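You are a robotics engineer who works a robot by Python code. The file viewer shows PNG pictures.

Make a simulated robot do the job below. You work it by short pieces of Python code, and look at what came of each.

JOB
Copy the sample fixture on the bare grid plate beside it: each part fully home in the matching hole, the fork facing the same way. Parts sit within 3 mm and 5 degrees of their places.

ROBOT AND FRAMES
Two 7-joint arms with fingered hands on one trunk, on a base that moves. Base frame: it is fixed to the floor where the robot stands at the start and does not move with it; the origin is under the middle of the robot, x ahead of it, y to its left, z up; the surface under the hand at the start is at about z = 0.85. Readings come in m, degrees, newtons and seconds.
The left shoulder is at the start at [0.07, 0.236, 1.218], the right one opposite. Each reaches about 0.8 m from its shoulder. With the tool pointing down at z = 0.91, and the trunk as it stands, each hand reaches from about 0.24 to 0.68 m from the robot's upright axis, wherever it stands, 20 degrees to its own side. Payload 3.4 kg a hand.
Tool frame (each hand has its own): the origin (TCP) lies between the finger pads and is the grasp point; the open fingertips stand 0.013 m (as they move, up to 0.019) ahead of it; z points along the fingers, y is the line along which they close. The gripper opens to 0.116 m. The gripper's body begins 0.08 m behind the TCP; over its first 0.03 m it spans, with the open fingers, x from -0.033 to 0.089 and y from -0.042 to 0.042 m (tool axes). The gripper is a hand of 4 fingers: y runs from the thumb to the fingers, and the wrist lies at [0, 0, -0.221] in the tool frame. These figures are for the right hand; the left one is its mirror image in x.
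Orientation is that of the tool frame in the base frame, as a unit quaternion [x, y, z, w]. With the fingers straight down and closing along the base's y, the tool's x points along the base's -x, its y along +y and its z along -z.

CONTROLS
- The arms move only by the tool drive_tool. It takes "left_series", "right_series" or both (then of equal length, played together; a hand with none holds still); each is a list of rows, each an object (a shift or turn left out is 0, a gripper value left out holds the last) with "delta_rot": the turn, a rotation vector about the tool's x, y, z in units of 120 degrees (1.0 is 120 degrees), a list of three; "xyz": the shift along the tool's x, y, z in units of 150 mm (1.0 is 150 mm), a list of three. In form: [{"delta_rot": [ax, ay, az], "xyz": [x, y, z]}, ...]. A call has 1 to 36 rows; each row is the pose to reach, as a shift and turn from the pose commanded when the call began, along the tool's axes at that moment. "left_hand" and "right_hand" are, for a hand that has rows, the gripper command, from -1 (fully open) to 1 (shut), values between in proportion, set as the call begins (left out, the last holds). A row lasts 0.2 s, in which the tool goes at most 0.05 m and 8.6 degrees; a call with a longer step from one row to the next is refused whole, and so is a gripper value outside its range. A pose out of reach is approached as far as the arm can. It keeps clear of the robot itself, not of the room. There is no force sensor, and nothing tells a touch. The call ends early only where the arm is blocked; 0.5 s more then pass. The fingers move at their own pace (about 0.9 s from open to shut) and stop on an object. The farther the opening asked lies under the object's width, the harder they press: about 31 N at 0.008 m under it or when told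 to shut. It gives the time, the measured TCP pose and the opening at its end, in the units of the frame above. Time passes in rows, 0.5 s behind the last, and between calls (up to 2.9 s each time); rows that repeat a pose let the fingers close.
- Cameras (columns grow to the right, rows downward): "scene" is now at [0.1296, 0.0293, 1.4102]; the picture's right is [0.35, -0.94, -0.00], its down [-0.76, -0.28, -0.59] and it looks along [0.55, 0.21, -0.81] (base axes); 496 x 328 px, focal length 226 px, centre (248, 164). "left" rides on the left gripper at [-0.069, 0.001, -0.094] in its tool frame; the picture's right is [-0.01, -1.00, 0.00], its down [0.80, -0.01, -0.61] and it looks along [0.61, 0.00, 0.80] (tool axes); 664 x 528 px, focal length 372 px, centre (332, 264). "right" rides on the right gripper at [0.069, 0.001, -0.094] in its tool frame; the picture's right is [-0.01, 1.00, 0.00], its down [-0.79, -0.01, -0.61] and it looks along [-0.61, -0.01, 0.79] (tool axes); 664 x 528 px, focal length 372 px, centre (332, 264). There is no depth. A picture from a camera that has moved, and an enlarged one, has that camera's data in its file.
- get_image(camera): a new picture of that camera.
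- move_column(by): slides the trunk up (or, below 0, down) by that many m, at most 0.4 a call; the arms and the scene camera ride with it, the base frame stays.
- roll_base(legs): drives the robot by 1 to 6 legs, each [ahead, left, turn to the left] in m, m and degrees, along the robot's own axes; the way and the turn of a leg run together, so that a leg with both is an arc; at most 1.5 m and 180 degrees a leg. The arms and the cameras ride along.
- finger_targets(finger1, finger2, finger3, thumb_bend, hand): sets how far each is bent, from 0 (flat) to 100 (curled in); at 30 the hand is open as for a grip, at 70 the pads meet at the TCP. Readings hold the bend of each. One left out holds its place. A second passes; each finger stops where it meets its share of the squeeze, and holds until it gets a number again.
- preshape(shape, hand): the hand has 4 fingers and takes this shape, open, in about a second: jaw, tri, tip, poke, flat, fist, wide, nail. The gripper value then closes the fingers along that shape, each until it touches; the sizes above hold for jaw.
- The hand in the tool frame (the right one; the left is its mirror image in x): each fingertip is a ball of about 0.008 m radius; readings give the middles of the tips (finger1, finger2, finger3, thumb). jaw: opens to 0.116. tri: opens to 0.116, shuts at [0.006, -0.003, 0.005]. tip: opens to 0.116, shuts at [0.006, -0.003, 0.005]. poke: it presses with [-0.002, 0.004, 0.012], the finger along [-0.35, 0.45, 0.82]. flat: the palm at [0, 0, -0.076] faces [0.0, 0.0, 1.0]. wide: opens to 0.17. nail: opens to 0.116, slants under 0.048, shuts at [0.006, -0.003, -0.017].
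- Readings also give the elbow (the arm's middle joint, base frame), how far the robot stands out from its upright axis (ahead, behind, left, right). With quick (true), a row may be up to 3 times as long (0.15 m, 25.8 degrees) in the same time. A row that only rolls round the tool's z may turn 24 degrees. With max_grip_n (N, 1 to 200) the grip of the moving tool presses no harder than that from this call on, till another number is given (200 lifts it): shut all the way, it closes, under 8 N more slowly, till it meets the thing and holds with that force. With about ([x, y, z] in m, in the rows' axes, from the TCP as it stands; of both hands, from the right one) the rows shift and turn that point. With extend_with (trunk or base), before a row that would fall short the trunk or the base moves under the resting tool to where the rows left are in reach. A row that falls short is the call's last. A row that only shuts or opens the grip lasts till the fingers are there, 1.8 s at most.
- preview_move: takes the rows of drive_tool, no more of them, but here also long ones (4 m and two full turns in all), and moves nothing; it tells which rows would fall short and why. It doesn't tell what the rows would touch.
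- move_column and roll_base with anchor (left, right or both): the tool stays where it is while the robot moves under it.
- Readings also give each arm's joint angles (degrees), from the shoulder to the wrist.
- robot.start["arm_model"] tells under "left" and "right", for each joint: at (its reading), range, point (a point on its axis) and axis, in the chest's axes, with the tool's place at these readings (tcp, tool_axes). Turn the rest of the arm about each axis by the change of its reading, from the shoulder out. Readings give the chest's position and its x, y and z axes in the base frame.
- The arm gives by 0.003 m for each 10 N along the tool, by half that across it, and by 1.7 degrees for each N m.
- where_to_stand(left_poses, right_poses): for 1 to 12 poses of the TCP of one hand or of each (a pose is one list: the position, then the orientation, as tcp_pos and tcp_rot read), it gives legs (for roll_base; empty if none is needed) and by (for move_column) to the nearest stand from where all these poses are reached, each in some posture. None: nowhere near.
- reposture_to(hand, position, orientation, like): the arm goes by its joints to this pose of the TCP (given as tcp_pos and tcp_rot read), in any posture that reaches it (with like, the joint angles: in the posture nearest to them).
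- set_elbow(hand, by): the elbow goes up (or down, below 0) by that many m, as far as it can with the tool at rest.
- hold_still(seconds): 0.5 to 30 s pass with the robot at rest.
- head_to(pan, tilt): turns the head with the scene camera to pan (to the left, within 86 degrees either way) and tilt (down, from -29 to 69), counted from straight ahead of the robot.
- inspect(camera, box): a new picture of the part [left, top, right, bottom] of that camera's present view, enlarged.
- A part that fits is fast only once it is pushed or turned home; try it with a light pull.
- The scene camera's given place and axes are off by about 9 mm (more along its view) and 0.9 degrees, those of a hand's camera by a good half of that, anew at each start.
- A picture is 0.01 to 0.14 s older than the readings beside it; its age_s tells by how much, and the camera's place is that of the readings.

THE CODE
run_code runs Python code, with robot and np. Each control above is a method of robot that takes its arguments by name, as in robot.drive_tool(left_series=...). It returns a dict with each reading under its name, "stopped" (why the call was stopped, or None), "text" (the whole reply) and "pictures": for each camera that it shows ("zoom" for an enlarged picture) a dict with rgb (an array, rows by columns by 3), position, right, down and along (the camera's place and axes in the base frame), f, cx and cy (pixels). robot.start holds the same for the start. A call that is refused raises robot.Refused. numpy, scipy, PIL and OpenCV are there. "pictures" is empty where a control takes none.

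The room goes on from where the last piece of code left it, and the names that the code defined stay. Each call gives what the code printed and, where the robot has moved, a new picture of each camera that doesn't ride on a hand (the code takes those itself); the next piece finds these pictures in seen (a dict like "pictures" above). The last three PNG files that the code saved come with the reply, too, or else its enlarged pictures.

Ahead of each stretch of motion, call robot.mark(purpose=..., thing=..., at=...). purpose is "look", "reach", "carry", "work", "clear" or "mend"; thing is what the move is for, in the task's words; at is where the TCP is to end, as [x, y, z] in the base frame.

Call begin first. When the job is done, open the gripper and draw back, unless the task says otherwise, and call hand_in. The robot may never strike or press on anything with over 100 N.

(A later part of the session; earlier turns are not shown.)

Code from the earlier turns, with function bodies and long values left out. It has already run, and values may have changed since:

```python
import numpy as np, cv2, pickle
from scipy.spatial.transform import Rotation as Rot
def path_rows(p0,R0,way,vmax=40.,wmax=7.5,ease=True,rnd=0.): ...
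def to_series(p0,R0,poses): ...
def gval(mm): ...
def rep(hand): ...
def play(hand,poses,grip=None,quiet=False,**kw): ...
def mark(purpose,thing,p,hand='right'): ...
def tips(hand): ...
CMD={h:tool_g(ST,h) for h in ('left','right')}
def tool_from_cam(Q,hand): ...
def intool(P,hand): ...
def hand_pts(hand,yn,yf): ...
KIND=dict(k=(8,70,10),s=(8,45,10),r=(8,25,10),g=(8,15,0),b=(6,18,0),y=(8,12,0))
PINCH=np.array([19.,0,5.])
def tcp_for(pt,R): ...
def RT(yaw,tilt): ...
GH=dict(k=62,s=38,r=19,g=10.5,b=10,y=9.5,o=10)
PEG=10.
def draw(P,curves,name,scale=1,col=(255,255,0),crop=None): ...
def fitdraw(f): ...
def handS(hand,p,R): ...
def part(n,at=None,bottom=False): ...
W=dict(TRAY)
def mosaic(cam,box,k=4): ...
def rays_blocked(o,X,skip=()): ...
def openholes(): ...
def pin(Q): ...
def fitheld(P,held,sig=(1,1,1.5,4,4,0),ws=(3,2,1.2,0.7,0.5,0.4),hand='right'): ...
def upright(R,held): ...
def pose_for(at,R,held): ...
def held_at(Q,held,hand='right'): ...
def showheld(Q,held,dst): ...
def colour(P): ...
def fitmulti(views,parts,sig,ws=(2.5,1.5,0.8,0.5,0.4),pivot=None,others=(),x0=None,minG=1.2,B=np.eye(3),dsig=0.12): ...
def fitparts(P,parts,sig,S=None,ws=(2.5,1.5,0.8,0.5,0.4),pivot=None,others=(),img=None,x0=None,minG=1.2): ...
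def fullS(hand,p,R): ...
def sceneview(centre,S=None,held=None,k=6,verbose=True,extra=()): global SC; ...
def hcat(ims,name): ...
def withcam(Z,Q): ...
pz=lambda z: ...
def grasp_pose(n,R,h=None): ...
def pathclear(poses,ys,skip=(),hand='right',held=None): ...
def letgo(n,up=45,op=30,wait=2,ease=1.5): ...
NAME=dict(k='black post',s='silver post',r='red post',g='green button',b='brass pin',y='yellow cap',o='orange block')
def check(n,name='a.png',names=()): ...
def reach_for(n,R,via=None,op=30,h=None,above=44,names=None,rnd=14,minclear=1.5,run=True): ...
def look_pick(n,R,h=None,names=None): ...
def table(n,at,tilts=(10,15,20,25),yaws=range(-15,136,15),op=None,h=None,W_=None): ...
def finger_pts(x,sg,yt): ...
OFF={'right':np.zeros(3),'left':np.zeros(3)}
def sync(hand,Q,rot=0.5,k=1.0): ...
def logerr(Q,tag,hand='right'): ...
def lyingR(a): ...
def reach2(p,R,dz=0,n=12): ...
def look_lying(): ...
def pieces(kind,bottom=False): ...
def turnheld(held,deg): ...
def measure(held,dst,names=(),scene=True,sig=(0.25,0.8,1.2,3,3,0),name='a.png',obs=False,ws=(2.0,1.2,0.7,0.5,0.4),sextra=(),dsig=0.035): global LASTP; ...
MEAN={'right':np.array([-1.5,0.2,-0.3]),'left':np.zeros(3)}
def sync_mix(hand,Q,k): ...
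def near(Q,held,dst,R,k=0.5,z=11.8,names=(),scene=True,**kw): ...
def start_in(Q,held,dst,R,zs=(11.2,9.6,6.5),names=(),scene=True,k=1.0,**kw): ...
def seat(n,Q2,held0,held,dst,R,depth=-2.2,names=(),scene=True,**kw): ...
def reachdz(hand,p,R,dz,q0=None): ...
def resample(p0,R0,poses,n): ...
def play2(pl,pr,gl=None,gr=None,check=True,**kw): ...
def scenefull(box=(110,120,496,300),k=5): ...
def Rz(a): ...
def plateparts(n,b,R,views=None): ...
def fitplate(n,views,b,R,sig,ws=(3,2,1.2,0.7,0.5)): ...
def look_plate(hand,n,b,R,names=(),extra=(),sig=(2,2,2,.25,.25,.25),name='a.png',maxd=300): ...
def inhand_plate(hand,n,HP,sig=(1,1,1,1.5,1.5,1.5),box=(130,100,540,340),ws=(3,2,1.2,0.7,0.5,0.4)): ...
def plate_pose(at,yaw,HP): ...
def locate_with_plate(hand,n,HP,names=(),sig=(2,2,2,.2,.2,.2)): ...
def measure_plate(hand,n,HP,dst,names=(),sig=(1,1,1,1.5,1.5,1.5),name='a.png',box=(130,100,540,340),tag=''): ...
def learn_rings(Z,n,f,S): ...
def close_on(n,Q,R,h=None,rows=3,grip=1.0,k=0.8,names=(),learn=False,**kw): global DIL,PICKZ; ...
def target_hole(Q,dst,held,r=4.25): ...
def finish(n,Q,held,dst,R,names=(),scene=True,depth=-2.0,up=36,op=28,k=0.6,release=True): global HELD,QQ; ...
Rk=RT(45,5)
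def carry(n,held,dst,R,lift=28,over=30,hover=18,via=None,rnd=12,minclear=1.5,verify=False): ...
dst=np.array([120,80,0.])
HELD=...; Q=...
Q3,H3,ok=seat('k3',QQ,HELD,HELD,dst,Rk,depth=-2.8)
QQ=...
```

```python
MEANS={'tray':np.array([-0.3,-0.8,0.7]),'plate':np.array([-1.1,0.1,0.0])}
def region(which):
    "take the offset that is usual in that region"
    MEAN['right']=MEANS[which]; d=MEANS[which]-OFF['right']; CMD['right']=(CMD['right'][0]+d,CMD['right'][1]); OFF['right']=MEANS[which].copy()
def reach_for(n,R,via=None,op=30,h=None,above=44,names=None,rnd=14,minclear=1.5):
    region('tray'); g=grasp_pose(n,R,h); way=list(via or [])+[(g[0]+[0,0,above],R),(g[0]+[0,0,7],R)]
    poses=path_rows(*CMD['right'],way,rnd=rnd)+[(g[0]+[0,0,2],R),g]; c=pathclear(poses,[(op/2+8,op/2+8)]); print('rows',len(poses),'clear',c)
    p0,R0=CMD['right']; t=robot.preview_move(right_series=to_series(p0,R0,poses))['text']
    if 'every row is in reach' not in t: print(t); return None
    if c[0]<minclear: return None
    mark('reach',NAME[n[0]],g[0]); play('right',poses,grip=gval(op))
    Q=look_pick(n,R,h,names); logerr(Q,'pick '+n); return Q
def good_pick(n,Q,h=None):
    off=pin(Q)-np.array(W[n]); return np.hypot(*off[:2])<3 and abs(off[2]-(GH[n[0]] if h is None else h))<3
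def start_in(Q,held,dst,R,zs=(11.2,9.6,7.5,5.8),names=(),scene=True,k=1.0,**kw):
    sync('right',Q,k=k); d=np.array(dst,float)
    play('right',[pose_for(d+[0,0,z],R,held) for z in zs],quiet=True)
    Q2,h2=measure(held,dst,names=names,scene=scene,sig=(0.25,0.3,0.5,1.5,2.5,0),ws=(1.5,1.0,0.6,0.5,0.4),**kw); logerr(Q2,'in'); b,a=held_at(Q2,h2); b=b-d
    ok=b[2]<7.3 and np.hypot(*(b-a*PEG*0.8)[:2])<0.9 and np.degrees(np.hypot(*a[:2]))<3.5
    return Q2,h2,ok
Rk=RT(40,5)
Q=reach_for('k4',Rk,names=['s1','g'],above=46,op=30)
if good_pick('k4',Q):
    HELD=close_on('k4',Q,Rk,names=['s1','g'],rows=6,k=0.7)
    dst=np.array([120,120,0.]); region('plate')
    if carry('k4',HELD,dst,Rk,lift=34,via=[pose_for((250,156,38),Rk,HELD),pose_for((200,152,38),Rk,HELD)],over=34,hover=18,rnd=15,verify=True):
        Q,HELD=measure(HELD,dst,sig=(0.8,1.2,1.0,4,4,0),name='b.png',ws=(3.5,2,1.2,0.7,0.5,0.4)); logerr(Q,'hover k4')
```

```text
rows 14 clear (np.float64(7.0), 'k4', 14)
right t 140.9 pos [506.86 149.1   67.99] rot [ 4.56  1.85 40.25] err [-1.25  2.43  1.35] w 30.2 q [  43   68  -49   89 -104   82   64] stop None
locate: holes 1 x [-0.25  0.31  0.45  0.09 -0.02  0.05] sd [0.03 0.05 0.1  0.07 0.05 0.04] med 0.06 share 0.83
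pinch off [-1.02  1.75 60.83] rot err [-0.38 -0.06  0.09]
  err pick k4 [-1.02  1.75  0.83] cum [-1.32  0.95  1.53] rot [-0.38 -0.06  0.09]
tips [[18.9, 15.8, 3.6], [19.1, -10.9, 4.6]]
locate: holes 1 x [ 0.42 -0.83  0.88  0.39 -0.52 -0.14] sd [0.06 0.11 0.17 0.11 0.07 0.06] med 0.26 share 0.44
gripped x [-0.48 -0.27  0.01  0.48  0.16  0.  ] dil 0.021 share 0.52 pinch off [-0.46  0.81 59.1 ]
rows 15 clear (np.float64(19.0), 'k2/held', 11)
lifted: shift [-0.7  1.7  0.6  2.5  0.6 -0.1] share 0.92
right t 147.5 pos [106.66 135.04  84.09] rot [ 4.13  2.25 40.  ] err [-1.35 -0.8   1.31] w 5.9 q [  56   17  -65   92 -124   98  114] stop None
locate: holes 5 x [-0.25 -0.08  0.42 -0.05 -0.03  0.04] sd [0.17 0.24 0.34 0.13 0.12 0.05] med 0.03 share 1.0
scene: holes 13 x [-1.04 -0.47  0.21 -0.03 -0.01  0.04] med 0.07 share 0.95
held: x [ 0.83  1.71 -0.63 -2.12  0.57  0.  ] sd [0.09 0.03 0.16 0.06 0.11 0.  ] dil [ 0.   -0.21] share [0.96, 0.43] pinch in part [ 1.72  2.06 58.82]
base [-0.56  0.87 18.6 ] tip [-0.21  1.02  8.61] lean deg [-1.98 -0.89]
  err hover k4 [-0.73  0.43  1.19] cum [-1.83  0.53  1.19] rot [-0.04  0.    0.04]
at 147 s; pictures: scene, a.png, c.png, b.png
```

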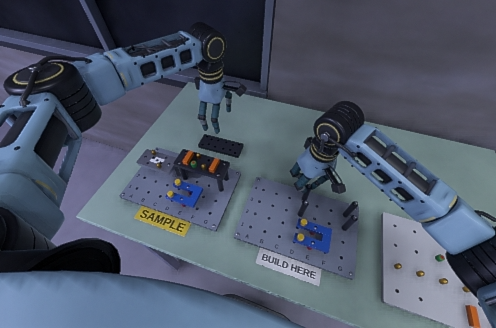

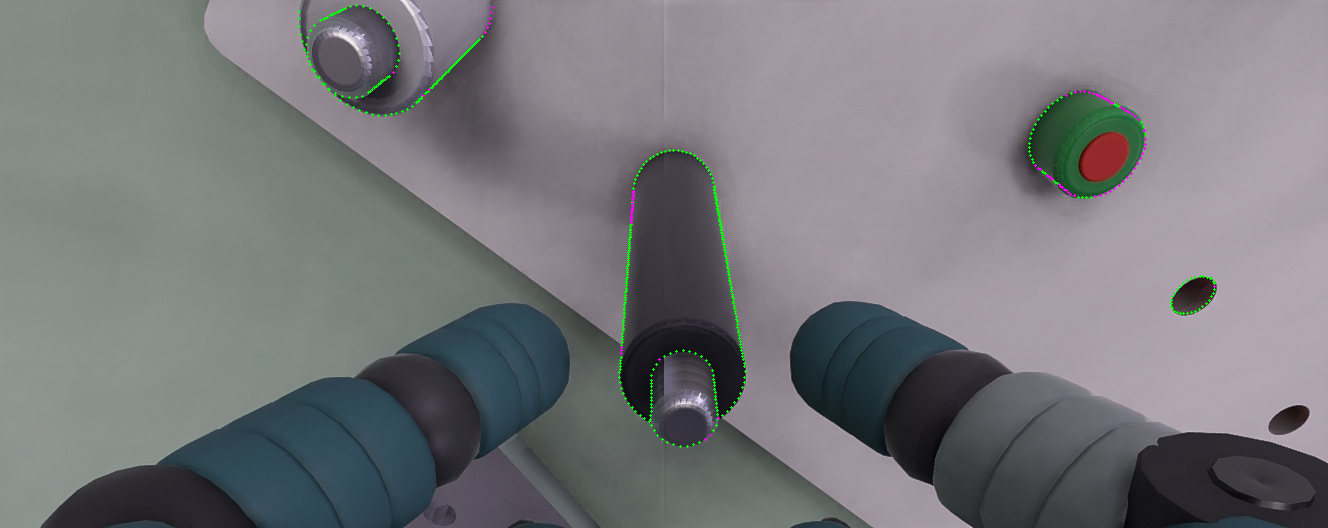

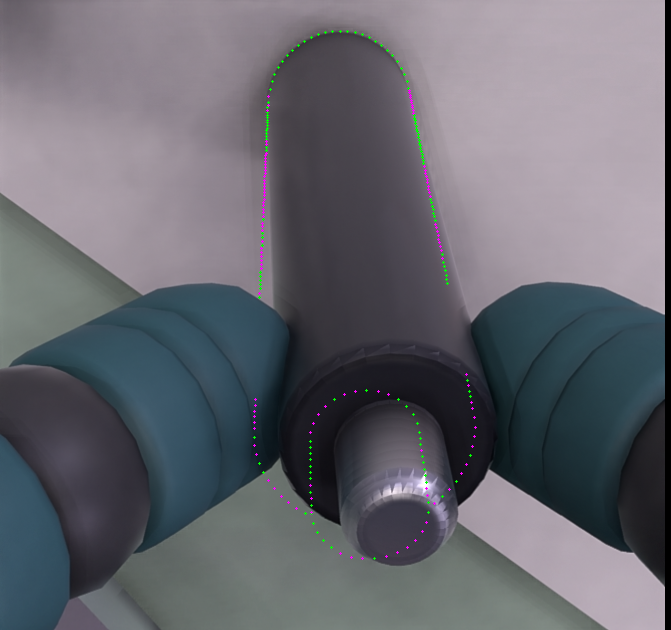

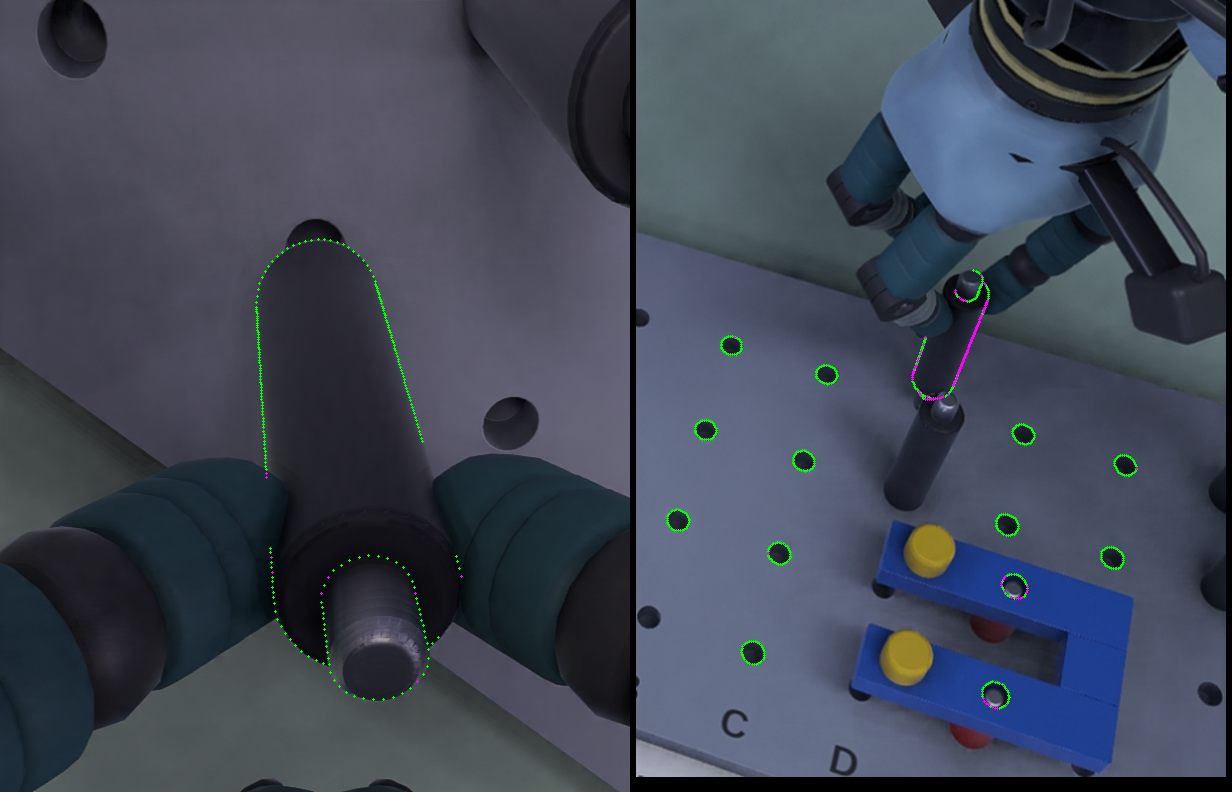

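```python
DIL=0.04
ok=finish('k4',Q,HELD,dst,Rk,depth=-2.5,k=0.5,op=30,up=44); print(ok)
if ok:
    GH['s']=36
    yy=range(60,136,15)
    table('s1',W['s1'],tilts=(0,5,10),yaws=yy); table('s1',(80,80,0),tilts=(-5,0,5,10),yaws=yy)
    W_=dict(W); W_['s1']=(80,80,0); table('s2',W['s2'],tilts=(0,5),yaws=yy,W_=W_); table('s2',(0,80,0),tilts=(0,5,10),yaws=yy,W_=W_)
    table('s2',W['s2'],tilts=(0,5),yaws=yy)
```

```text
locate: holes 5 x [-1.46 -0.13  0.63 -0.06 -0.08  0.01] sd [0.22 0.25 0.44 0.13 0.13 0.07] med 0.04 share 0.98
scene: holes 13 x [-1.32 -0.49  0.25 -0.02 -0.02  0.03] med 0.07 share 0.95
held: x [ 0.08  0.02 -0.14  0.04 -0.07  0.  ] sd [0.09 0.03 0.16 0.06 0.11 0.  ] dil [ 0.02 -0.13] share [0.93, 0.35] pinch in part [ 1.78  2.01 58.96]
base [ 0.18  0.22 13.05] tip [0.21 0.24 3.05] lean deg [-0.16 -0.15]
  err near [0.08 0.02 1.4 ] cum [-1.39  0.33  1.99] rot [ 0.12 -0.24  0.08]
locate: holes 4 x [ 0.85  0.34  0.43 -0.02 -0.03  0.02] sd [0.23 0.23 0.3  0.16 0.18 0.05] med 0.02 share 1.0
scene: holes 13 x [-1.09 -0.49  0.26 -0.02 -0.01  0.04] med 0.07 share 0.94
held: x [ 0.11  0.04 -0.06  0.16 -0.71  0.  ] sd [0.1  0.04 0.16 0.07 0.1  0.  ] dil [ 0.01 -0.12] share [0.92, 0.27] pinch in part [ 1.88  1.94 59.02]
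base [ 0.21 -0.23  4.62] tip [ 0.12 -0.11 -5.37] lean deg [ 0.54 -0.66]
  err in [ 0.87 -0.97 -1.12] cum [-0.53 -0.64  0.67] rot [ 0.21 -0.04  0.03]
IN True
locate: holes 4 x [ 0.06  0.18  1.32 -0.03 -0.02  0.07] sd [0.22 0.21 0.29 0.15 0.18 0.05] med 0.02 share 1.0
scene: holes 13 x [-1.17  0.15  0.01 -0.05 -0.02  0.04] med 0.07 share 0.95
held: x [ 0.01 -0.22  0.3  -0.07  0.81  0.  ] sd [0.11 0.04 0.19 0.07 0.11 0.  ] dil [ 0.03 -0.07] share [0.91, 0.3] pinch in part [ 1.72  1.8  58.73]
base [ 0.05  0.21 -0.06] tip [  0.08   0.22 -10.06] lean deg [-0.16 -0.1 ]
  err seat [ 0.34 -0.68  2.21] cum [-1.06 -0.35  4.  ] rot [ 0.23 -0.17  0.05]
SEATED True
right t 151.5 pos [109.11 135.93 106.19] rot [ 4.    4.26 39.88] err [-0.53 -1.03 -0.92] w 30.0 q [  57   18  -63   94 -121  100  114] stop None
locate: holes 5 x [-0.02 -0.89 -0.58 -0.02 -0.04  0.03] sd [0.21 0.32 0.37 0.14 0.12 0.06] med 0.03 share 1.0
scene: holes 14 x [-1.08 -0.48  0.3   0.01 -0.01  0.03] med 0.07 share 0.95
placed k4 x [ 0.13  0.19 -0.16  0.11  0.05  0.  ] sd [0.06 0.07 0.18 0.07 0.08 0.  ] share [0.89, 0.47]
  err up [ 1.01 -1.09 -2.3 ] cum [-0.39 -0.76 -0.52] rot [ 0.25 -0.07  0.02]
True
s1  [570, 132, 0]    60   75   90  105  120  135
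   tilt  0           15    9    6    9    3   -7 
   tilt  5           14    8    7   11    4   -6 
   tilt 10           12    7    7   11    4   -4 
s1  [80, 80, 0]      60   75   90  105  120  135
   tilt -5            3   13   23   20   15   11 
   tilt  0            1   10   20   20   14    9 
   tilt  5           -2    7   17   19   14    6 
   tilt 10           -4    3   13   18   12    3 
s2  [570, 77, 0]     60   75   90  105  120  135
   tilt  0           41   34   26   22   24   27 
   tilt  5           42   36   28   25   26   29 
s2  [0, 80, 0]       60   75   90  105  120  135
   tilt  0           53   60   65   60   53   44 
   tilt  5           51   56   57   56   51   42 
   tilt 10           49   46   47   46   49   40 
s2  [570, 77, 0]     60   75   90  105  120  135
   tilt  0            3    9    6    9   15   23 
   tilt  5            4   11    7    8   14   22
at 152 s; pictures: scene, a.png, b.png
```

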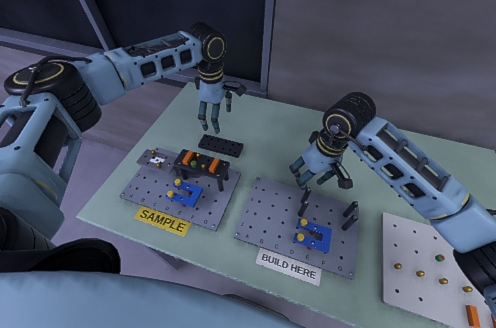

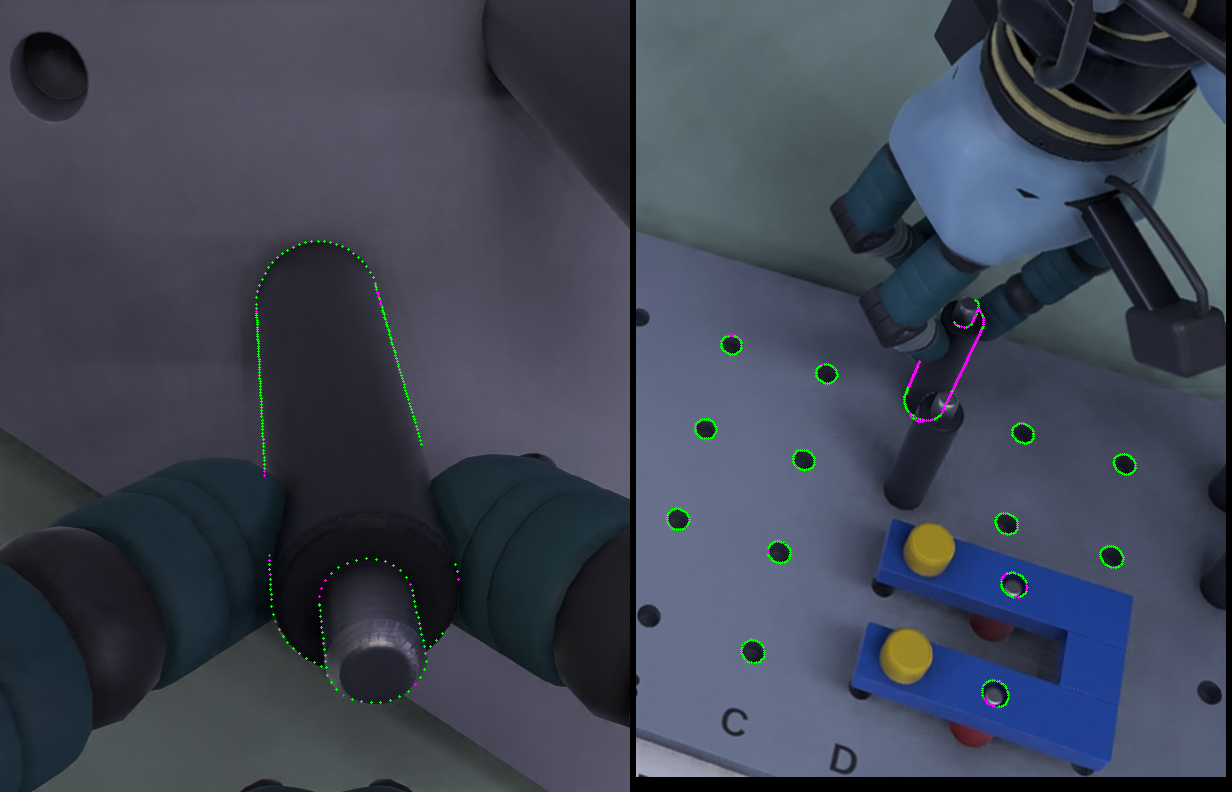

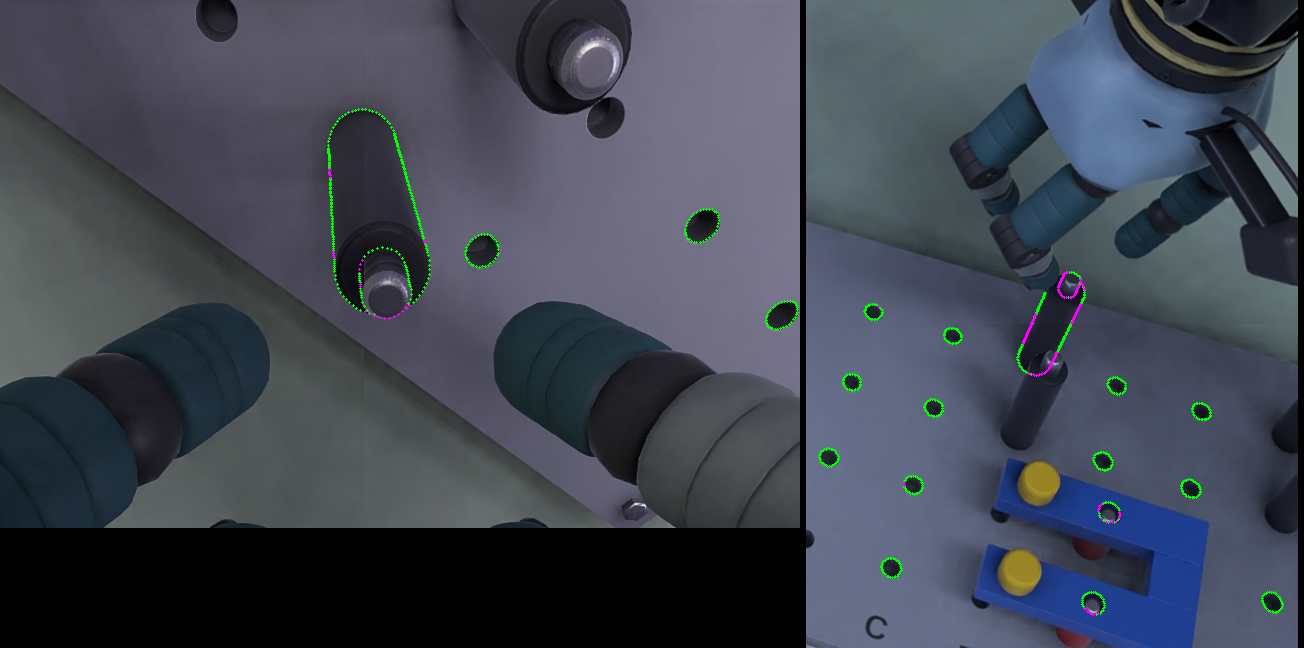

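```python
Rs=RT(70,0); Rs2=RT(92,0)
Q=reach_for('s1',Rs,via=[(tcp_for((270,125,106),RT(52,3)),RT(52,3))],names=['s2','g'],above=48,op=30)
if Q is not None and good_pick('s1',Q):
    HELD=close_on('s1',Q,Rs,names=['s2','g'],rows=5,k=0.7,max_grip_n=20)
    dst=np.array([80,80,0.]); region('plate')
    if carry('s1',HELD,dst,Rs2,lift=62,via=[pose_for((300,105,102),RT(82,0),HELD),pose_for((80,80,102),Rs2,HELD)],over=40,hover=18,rnd=16,verify=True):
        Q,HELD=measure(HELD,dst,sig=(0.8,1.2,1.0,4,4,0),name='b.png',ws=(3.5,2,1.2,0.7,0.5,0.4)); logerr(Q,'hover s1')
```

```text
rows 15 clear (np.float64(7.0), 's1', 15)
right t 155.7 pos [550.85 139.16  39.39] rot [ 0.    0.   70.11] err [-1.29  0.16 -1.61] w 30.0 q [  45   67  -54   80 -105   81   28] stop None
locate: holes 1 x [-0.84  0.22  0.06 -0.02  0.07  0.06] sd [0.06 0.03 0.09 0.06 0.07 0.07] med 0.05 share 0.88
pinch off [-0.72 -0.56 34.8 ] rot err [-0.11  0.15  0.09]
  err pick s1 [-0.72 -0.56 -1.2 ] cum [-1.02 -1.36 -0.5 ] rot [-0.11  0.15  0.09]
tips [[18.8, 17.7, 3.6], [19.1, -11.1, 4.6]]
locate: holes 1 x [-1.39 -0.15 -1.59  0.11 -0.04  0.1 ] sd [0.12 0.07 0.16 0.1  0.1  0.13] med 0.17 share 0.58
gripped x [-0.05  0.32  0.01  0.76  0.1   0.  ] dil 0.117 share 0.44 pinch off [ 1.37  0.11 37.59]
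rows 20 clear (np.float64(12.1), 'k3/held', 17)
lifted: shift [ 1.4  0.2  1.  -0.1 -2.5 -0.9] share 0.54
at 159 s; pictures: scene, a.png, c.png, b.png
```

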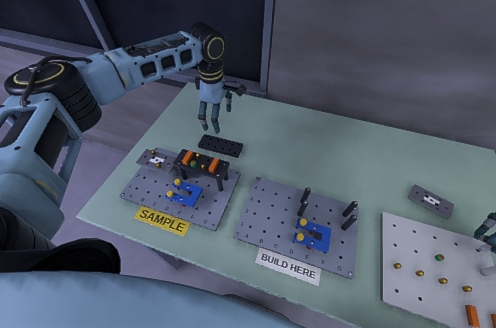

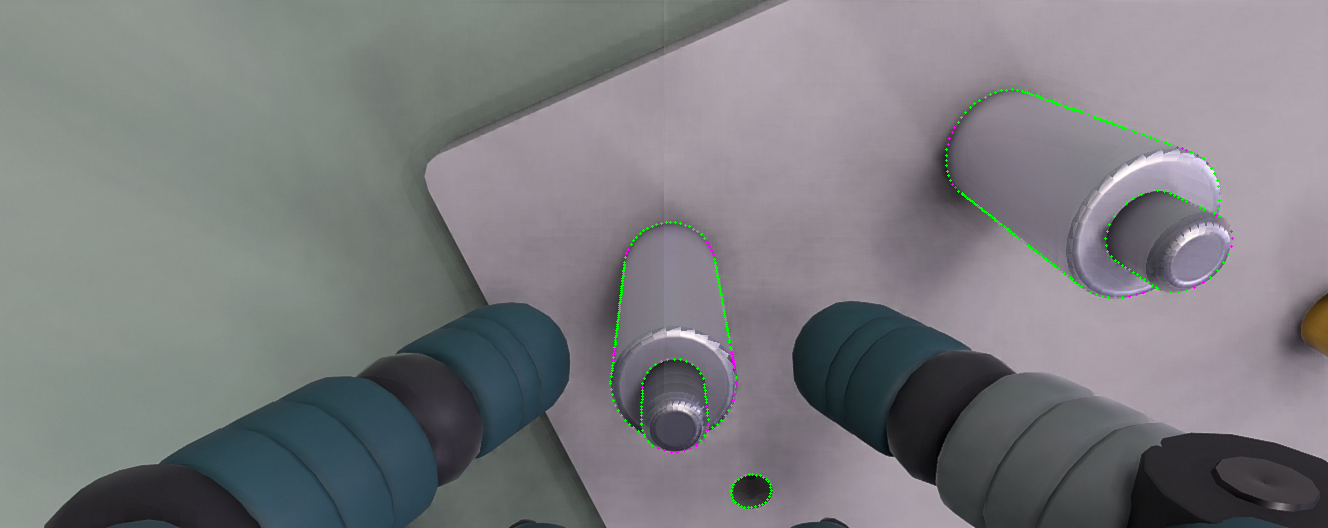

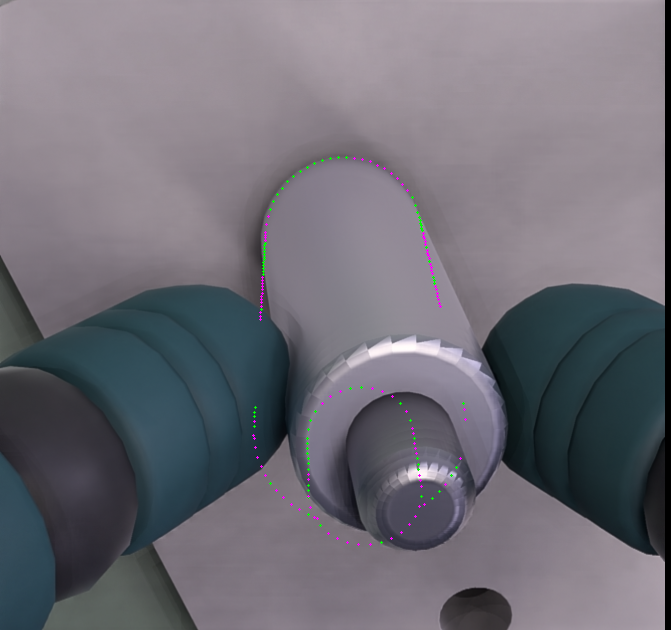

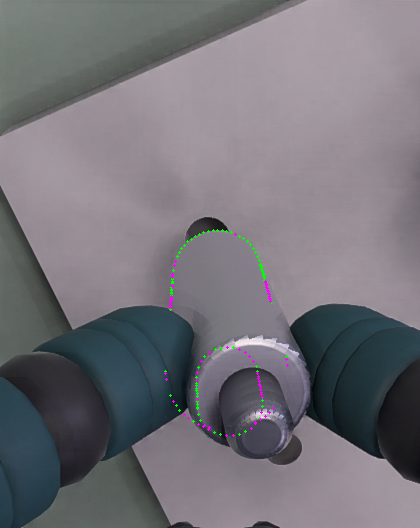

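```python
def refit_held(held,DILs=0.04,dsig=0.06):
    Z=intool(mosaic('right',[230,0,440,264],3),'right'); S=handS('right',np.zeros(3),np.eye(3)); t=tips('right'); ym=(t[0,1]+t[3,1])/2
    S[:,1]+=ym*np.clip((S[:,2]+85)/90,0,1)*(S[:,0]>0)
    a=held[2][:,2]; piv=held[1]+a*((PINCH-held[1])@a); best=None
    for roll in(-6,-3,0,3,6):
        Rx=Rot.from_euler('x',roll,degrees=True).as_matrix(); h=(held[0],piv+[0,ym-piv[1],0]+Rx@(held[1]-piv),Rx@held[2])
        f=fitmulti([(Z,S)],[h],(1,1,1,4,4,1),ws=(2.5,1.5,1,0.7,0.5,0.4),pivot=piv,dil0=DILs,dsig=dsig)
        if best is None or f['share']>best[0]['share']: best=(f,h)
    f,h=best; new=(h[0],f['R']@h[1]+f['t'],f['R']@h[2]); print('refit share',round(f['share'],2),'axis',np.degrees(new[2][:2,2]).round(1),'pinch in part',((PINCH-new[1])@new[2]).round(2),'dil',f['dil'].round(2))
    draw(Z,fitdraw(f),'c.png'); return new,f['share']
_handS=handS
def handS(hand,p,R):
    t=tips(hand); yn=(t[0,1]-t[3,1])/2; yf=(t[1,1]-t[2,1])/2; Hh=hand_pts(hand,yn,yf)[:84].copy(); m=1 if hand=='right' else -1
    w=np.clip((Hh[:,2]+85)/90,0,1); Hh[:,1]+=w*np.where(Hh[:,0]*m>0,(t[0,1]+t[3,1])/2,(t[1,1]+t[2,1])/2)
    return np.concatenate([Hh[:,:3]@R.T+p,Hh[:,3:]],1)
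def refit_held(held,DILs=0.04,dsig=0.06):
    Z=intool(mosaic('right',[230,0,440,264],3),'right'); S=handS('right',np.zeros(3),np.eye(3)); t=tips('right'); ym=(t[0,1]+t[3,1])/2
    a=held[2][:,2]; piv=held[1]+a*((PINCH-held[1])@a); best=None
    for roll in(-6,-3,0,3,6):
        Rx=Rot.from_euler('x',roll,degrees=True).as_matrix(); h=(held[0],piv+[0,ym-piv[1],0]+Rx@(held[1]-piv),Rx@held[2])
        f=fitmulti([(Z,S)],[h],(1,1,1,4,4,1),ws=(2.5,1.5,1,0.7,0.5,0.4),pivot=piv,dil0=DILs,dsig=dsig)
        if best is None or f['share']>best[0]['share']: best=(f,h)
    f,h=best; new=(h[0],f['R']@h[1]+f['t'],f['R']@h[2]); print('refit share',round(f['share'],2),'axis',np.degrees(new[2][:2,2]).round(1),'pinch in part',((PINCH-new[1])@new[2]).round(2),'dil',f['dil'].round(2))
    draw(Z,fitdraw(f),'c.png'); return new,f['share']
print(tips('right')); HELD,sh=refit_held(HELD); DIL=0.04
```

```text
[[ 18.6  15.9   3.9]
 [-19.5   5.7   3.1]
 [-18.9  -4.1   3.2]
 [ 19.5  -9.9   2.4]]
refit share 0.97 axis [-0.2  4.8] pinch in part [ 2.14  2.48 35.57] dil [0.1]
at 159 s; pictures: c.png
```

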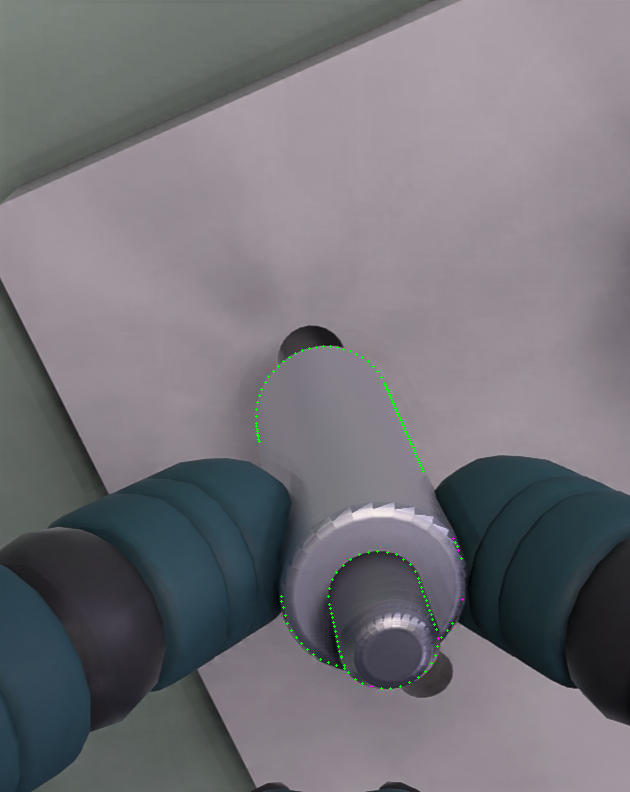

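```python
def carry_on(n,held,dst,R,way,over=30,hover=18,rnd=14,minclear=1.5):
    dst=np.array(dst,float); p0,R0=CMD['right']; src=W.pop(n,None); rr=KIND[n[0]][0] if n[0]!='o' else 20
    poses=path_rows(p0,R0,list(way)+[pose_for(dst+[0,0,over],R,held),pose_for(dst+[0,0,hover+3],R,held)],rnd=rnd)+[pose_for(dst+[0,0,hover],R,held)]
    c=pathclear(poses,[(rr+6,6)],held=held); print('rows',len(poses),'clear',c)
    t=robot.preview_move(right_series=to_series(p0,R0,poses))['text']
    if 'every row is in reach' not in t or c[0]<minclear: print(t); return False
    mark('carry',NAME[n[0]],pose_for(dst,R,held)[0]); play('right',poses); return True
DIL=0.08
p0,R0=CMD['right']
if carry_on('s1',HELD,dst,Rs2,[(p0+[0,0,45],R0),pose_for((300,105,102),RT(82,0),HELD),pose_for((78,80,102),Rs2,HELD)],over=45,rnd=16):
    Q,HELD=measure(HELD,dst,sig=(0.5,0.8,1.0,2,2,0),name='b.png'); logerr(Q,'hover s1')
```

```text
rows 18 clear (np.float64(12.2), 'k3/held', 14)
right t 163.4 pos [62.74 82.05 60.69] rot [-3.58  3.74 92.07] err [ 0.68 -0.82  2.08] w 8.1 q [  68   11  -85   88 -107   91   73] stop None
locate: holes 4 x [ 0.49 -1.32  0.19 -0.   -0.01  0.05] sd [0.22 0.17 0.19 0.14 0.2  0.06] med 0.02 share 1.0
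scene: holes 12 x [-0.84 -0.5   0.2  -0.05 -0.03  0.02] med 0.07 share 0.93
held: x [-0.27 -0.74  0.66  1.5  -0.34  0.  ] sd [0.16 0.05 0.32 0.14 0.21 0.  ] dil [ 0.08 -0.07] share [0.94, 0.55] pinch in part [ 1.64  1.9  34.98]
base [ 0.1  -0.53 19.91] tip [ 0.05 -0.79  9.92] lean deg [0.3  1.46]
  err hover s1 [ 0.03 -0.37  1.24] cum [-1.07 -0.27  1.24] rot [0.05 0.02 0.15]
at 163 s; pictures: scene, b.png
```

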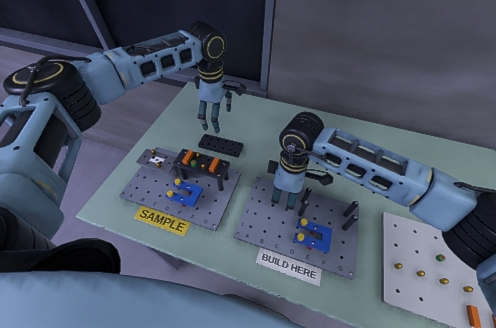

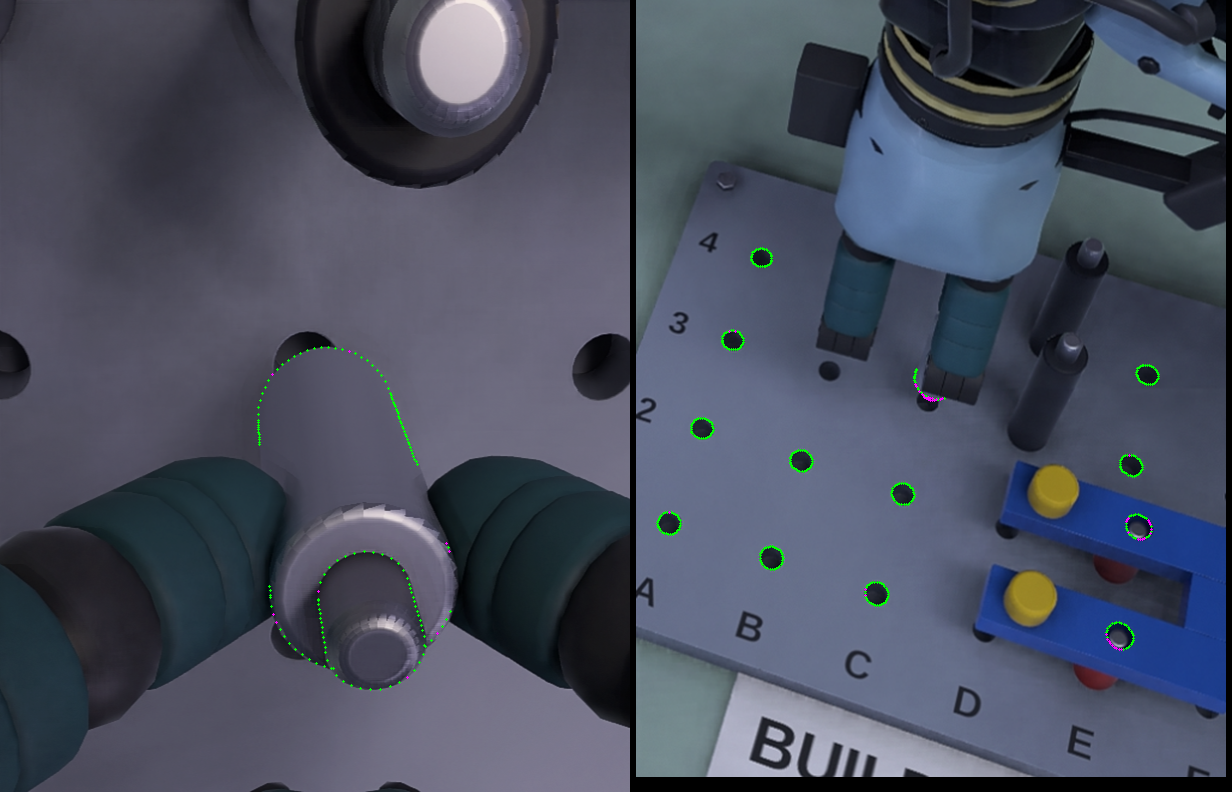

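```python
ok=finish('s1',Q,HELD,dst,Rs2,depth=-2.5,k=0.6,op=30,up=66); print(ok)
```

```text
locate: holes 5 x [-0.47  0.34  0.22  0.09 -0.04  0.08] sd [0.17 0.15 0.16 0.14 0.17 0.06] med 0.02 share 1.0
scene: holes 12 x [-0.94 -0.52  0.25 -0.06 -0.04  0.03] med 0.07 share 0.94
held: x [ 0.01  0.03 -0.03  0.25 -0.01  0.  ] sd [0.15 0.05 0.31 0.1  0.2  0.  ] dil [ 0.09 -0.02] share [0.91, 0.2] pinch in part [ 1.66  1.92 35.01]
base [-0.36 -0.29 11.45] tip [-0.33 -0.35  1.45] lean deg [-0.14  0.32]
  err near [-0.43 -0.07 -0.32] cum [-1.51 -0.19  0.42] rot [-0.07 -0.15 -0.34]
locate: holes 5 x [-0.25  0.38  0.92  0.03 -0.01  0.09] sd [0.15 0.14 0.15 0.14 0.17 0.06] med 0.02 share 0.99
scene: holes 12 x [-0.82 -0.5   0.23 -0.05 -0.02  0.03] med 0.07 share 0.93
held: x [-0.02 -0.    0.01  0.04 -0.21  0.  ] sd [0.16 0.05 0.32 0.1  0.19 0.  ] dil [ 0.09 -0.03] share [0.95, 0.0] pinch in part [ 1.64  1.93 35.  ]
base [0.18 0.29 5.5 ] tip [ 0.19  0.24 -4.5 ] lean deg [-0.05  0.26]
  err in [ 0.14  0.44 -0.32] cum [-1.3   0.26  0.15] rot [-0.21 -0.25 -0.26]
IN True
locate: holes 5 x [ 0.34  0.77  1.23  0.06 -0.    0.07] sd [0.13 0.12 0.14 0.14 0.16 0.06] med 0.02 share 1.0
scene: holes 12 x [-1.01  0.08  0.06 -0.05 -0.02  0.03] med 0.07 share 0.92
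held: x [ 0.03  0.04  0.33  0.02 -0.33  0.  ] sd [0.17 0.05 0.34 0.11 0.2  0.  ] dil [ 0.1  -0.03] share [0.95, 0] pinch in part [ 1.69  1.96 34.68]
base [-0.26 -0.53 -0.74] tip [ -0.29  -0.56 -10.74] lean deg [0.21 0.2 ]
  err seat [-0.01 -0.1   1.41] cum [-1.46 -0.28  1.88] rot [-0.12 -0.32 -0.27]
SEATED True
right t 167.8 pos [ 60.94  82.24 102.29] rot [-2.47  2.08 92.01] err [-0.77  0.51 -1.16] w 29.3 q [  72   11  -82   91 -105   95   76] stop None
locate: holes 7 x [ 1.06 -0.71  0.75 -0.02 -0.05  0.09] sd [0.18 0.24 0.14 0.12 0.1  0.04] med 0.03 share 1.0
scene: holes 13 x [-0.72 -0.46  0.21 -0.05 -0.02  0.03] med 0.07 share 0.94
placed s1 x [ 0.31 -0.25 -0.15  0.07  0.12  0.  ] sd [0.08 0.06 0.21 0.1  0.14 0.  ] share [0.79, 0.82]
  err up [-0.02  1.56 -0.68] cum [-1.46  1.38 -0.21] rot [ 0.06 -0.09  0.05]
True
at 168 s; pictures: scene, a.png, b.png
```

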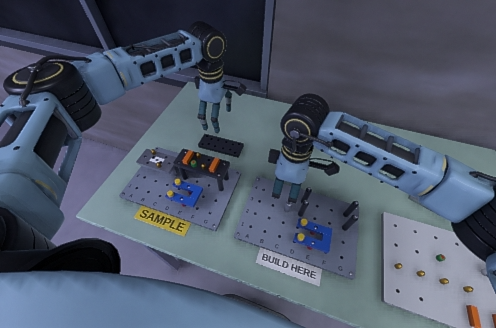

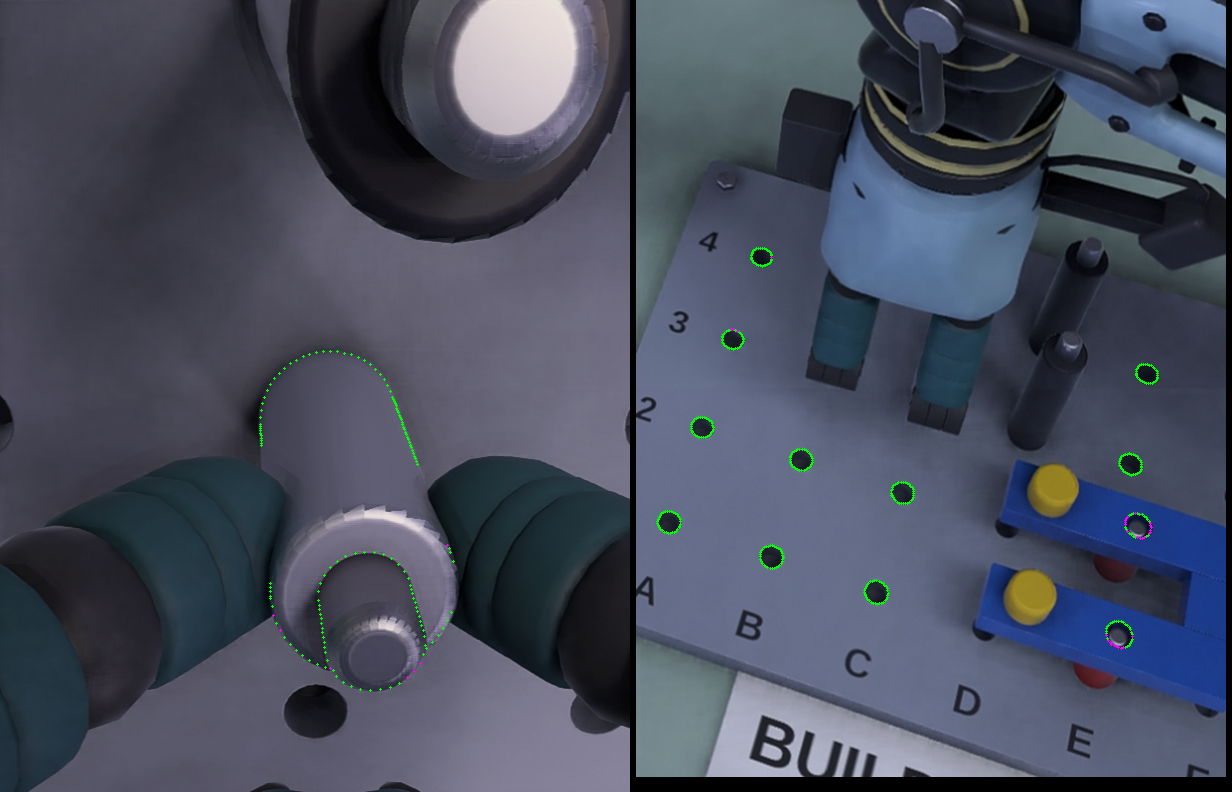

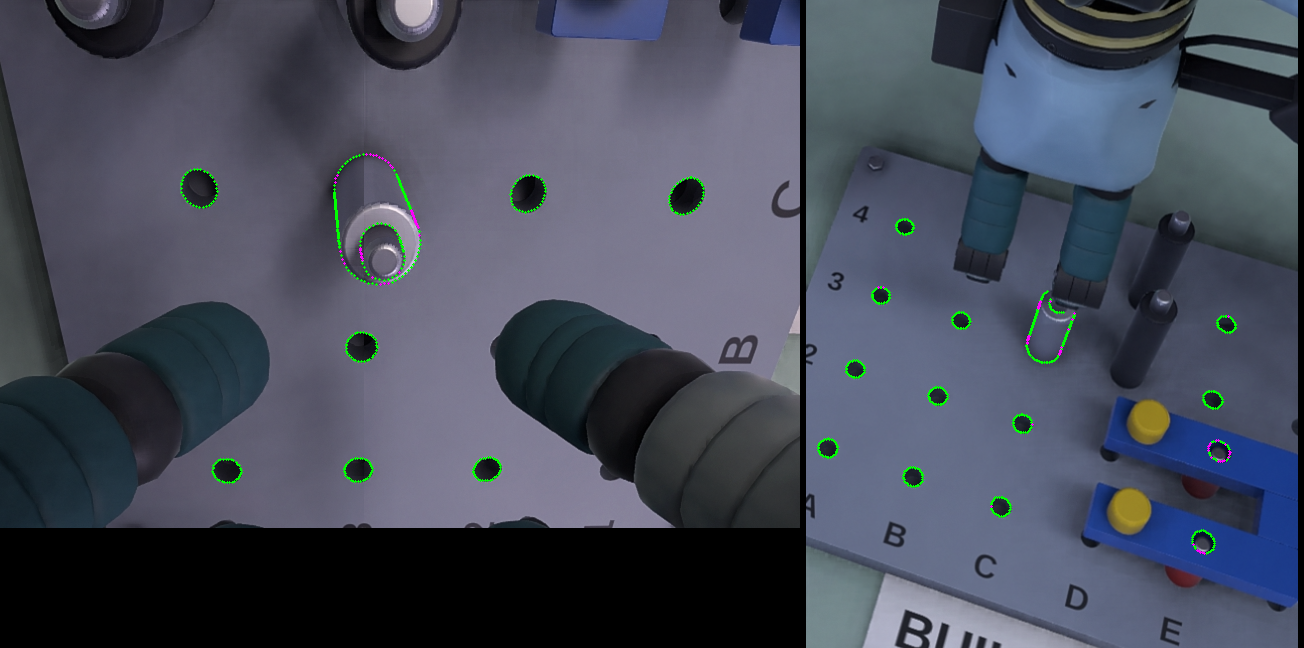

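```python
def ref_size(n,Q,learn=False):
    global DIL
    p,R_=tool_from_cam(Q,'right'); Z=withcam(mosaic('right',[240,50,430,250],3),Q); S=handS('right',p,R_)
    if learn:
        f=fitmulti([(Z,S)],[([q for q in pieces(n[0]) if len(q)>1],np.array(W[n],float),np.eye(3))],(0.3,0.3,0.1,0.2,0.2,0),ws=(1.0,0.7,0.5,0.4),dsig=0.2); learn_rings(Z,n,f,S)
    f=fitmulti([(Z,S)],[part(n)],(0.3,0.3,0.1,0.2,0.2,0),ws=(0.8,0.5,0.4),dsig=0.2,minG=0.6); DIL=float(f['dil'][0])
    print('reference: x',f['x'].round(2),'dil',round(DIL,3),'share',round(f['share'],2)); return draw(Z,fitdraw(f),None)
def grip_and_lift(n,Q,R,h=None,rows=5,k=0.7,force=None,lift=(4,10,17)):
    sync('right',Q,k=k); g=grasp_pose(n,R,h); kw={} if force is None else dict(max_grip_n=force)
    play('right',[g]*rows,grip=1.0,quiet=True,**kw); t=tips('right'); gap=t[0,1]-t[3,1]-16; print('tips',t[[0,3]].round(1).tolist(),'gap',round(gap,1))
    w=40 if n[0]=='o' else 2*KIND[n[0]][0]
    if gap>w-2.5:
        play('right',[g],quiet=True); t=tips('right'); gap=t[0,1]-t[3,1]-16; print('gap',round(gap,1))
    if not w-10<gap<w-1.5: print('bad grip'); return None
    held=(pieces(n[0],True),R.T@(np.array(W[n])+[0,0,0.5]-g[0]),R.T)
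    mark('carry',NAME[n[0]],g[0]+[0,0,lift[-1]]); play('right',[(g[0]+[0,0,z],R) for z in lift],quiet=True)
    held,sh=refit_held(held,DIL,0.04)
    return held if sh>0.7 else None
Rs=RT(75,0)
Q=reach_for('s2',Rs,via=[(tcp_for((270,80,104),RT(85,0)),RT(85,0))],names=['b4','g'],above=48,op=30)
if Q is not None and good_pick('s2',Q):
    ref_size('s2',Q)
    HELD=grip_and_lift('s2',Q,Rs)
    if HELD is not None:
        dst=np.array([0,80,0.]); region('plate'); p0,R0=CMD['right']
        if carry_on('s2',HELD,dst,Rs,[(p0+[0,0,40],R0),pose_for((300,80,102),Rs,HELD),pose_for((60,80,102),Rs,HELD),pose_for((4,80,75),Rs,HELD)],over=42,rnd=16):
            Q,HELD=measure(HELD,dst,sig=(0.5,0.8,1.0,2,2,0),name='b.png'); logerr(Q,'hover s2')
```

```text
rows 17 clear (np.float64(7.0), 's2', 17)
right t 172.4 pos [551.74  82.61  38.39] rot [ 0.12 -0.01 74.97] err [ 0.09  0.19 -2.61] w 29.3 q [ 57  81 -76  95 -97  71  29] stop None
locate: holes 0 x [0.38 0.35 0.04 0.03 0.07 0.  ] sd [0.36 0.11 0.79 0.09 0.16 0.2 ] med 0.05 share 0.86
pinch off [-0.36  0.4  33.72] rot err [-0.09 -0.12 -0.01]
  err pick s2 [-0.36  0.4  -2.28] cum [-0.66 -0.4  -1.58] rot [-0.09 -0.12 -0.01]
reference: x [-0.08  0.02 -0.    0.03  0.13  0.  ] dil 0.088 share 0.83
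tips [[18.8, 13.6, 5.8], [18.5, -13.6, 5.2]] gap 11.2
refit share 0.98 axis [-0.1  3.1] pinch in part [ 0.14  0.87 35.01] dil [0.1]
rows 19 clear (np.float64(12.0), 'k3/held', 13)
right t 180.2 pos [-18.23  83.75  59.49] rot [-1.8   2.8  74.79] err [-0.1  -2.3   1.45] w 7.2 q [  70   -4  -87   72 -107   88   91] stop None
locate: holes 4 x [ 0.26  0.53  0.18  0.02 -0.01  0.05] sd [0.21 0.19 0.19 0.15 0.19 0.04] med 0.02 share 1.0
scene: holes 10 x [-0.57 -0.4   0.04 -0.02  0.    0.01] med 0.06 share 0.98
held: x [-0.1  -0.81  0.25  0.52 -0.25  0.  ] sd [0.11 0.04 0.22 0.13 0.17 0.  ] dil [ 0.08 -0.05] share [0.96, 0.34] pinch in part [-0.16  0.12 34.76]
base [ 0.79 -0.51 19.29] tip [ 0.71 -0.6   9.29] lean deg [0.47 0.51]
  err hover s2 [ 0.77 -0.96  1.04] cum [-0.33 -0.86  1.04] rot [-0.07  0.1  -0.17]
at 180 s; pictures: scene, a.png, c.png, b.png
```

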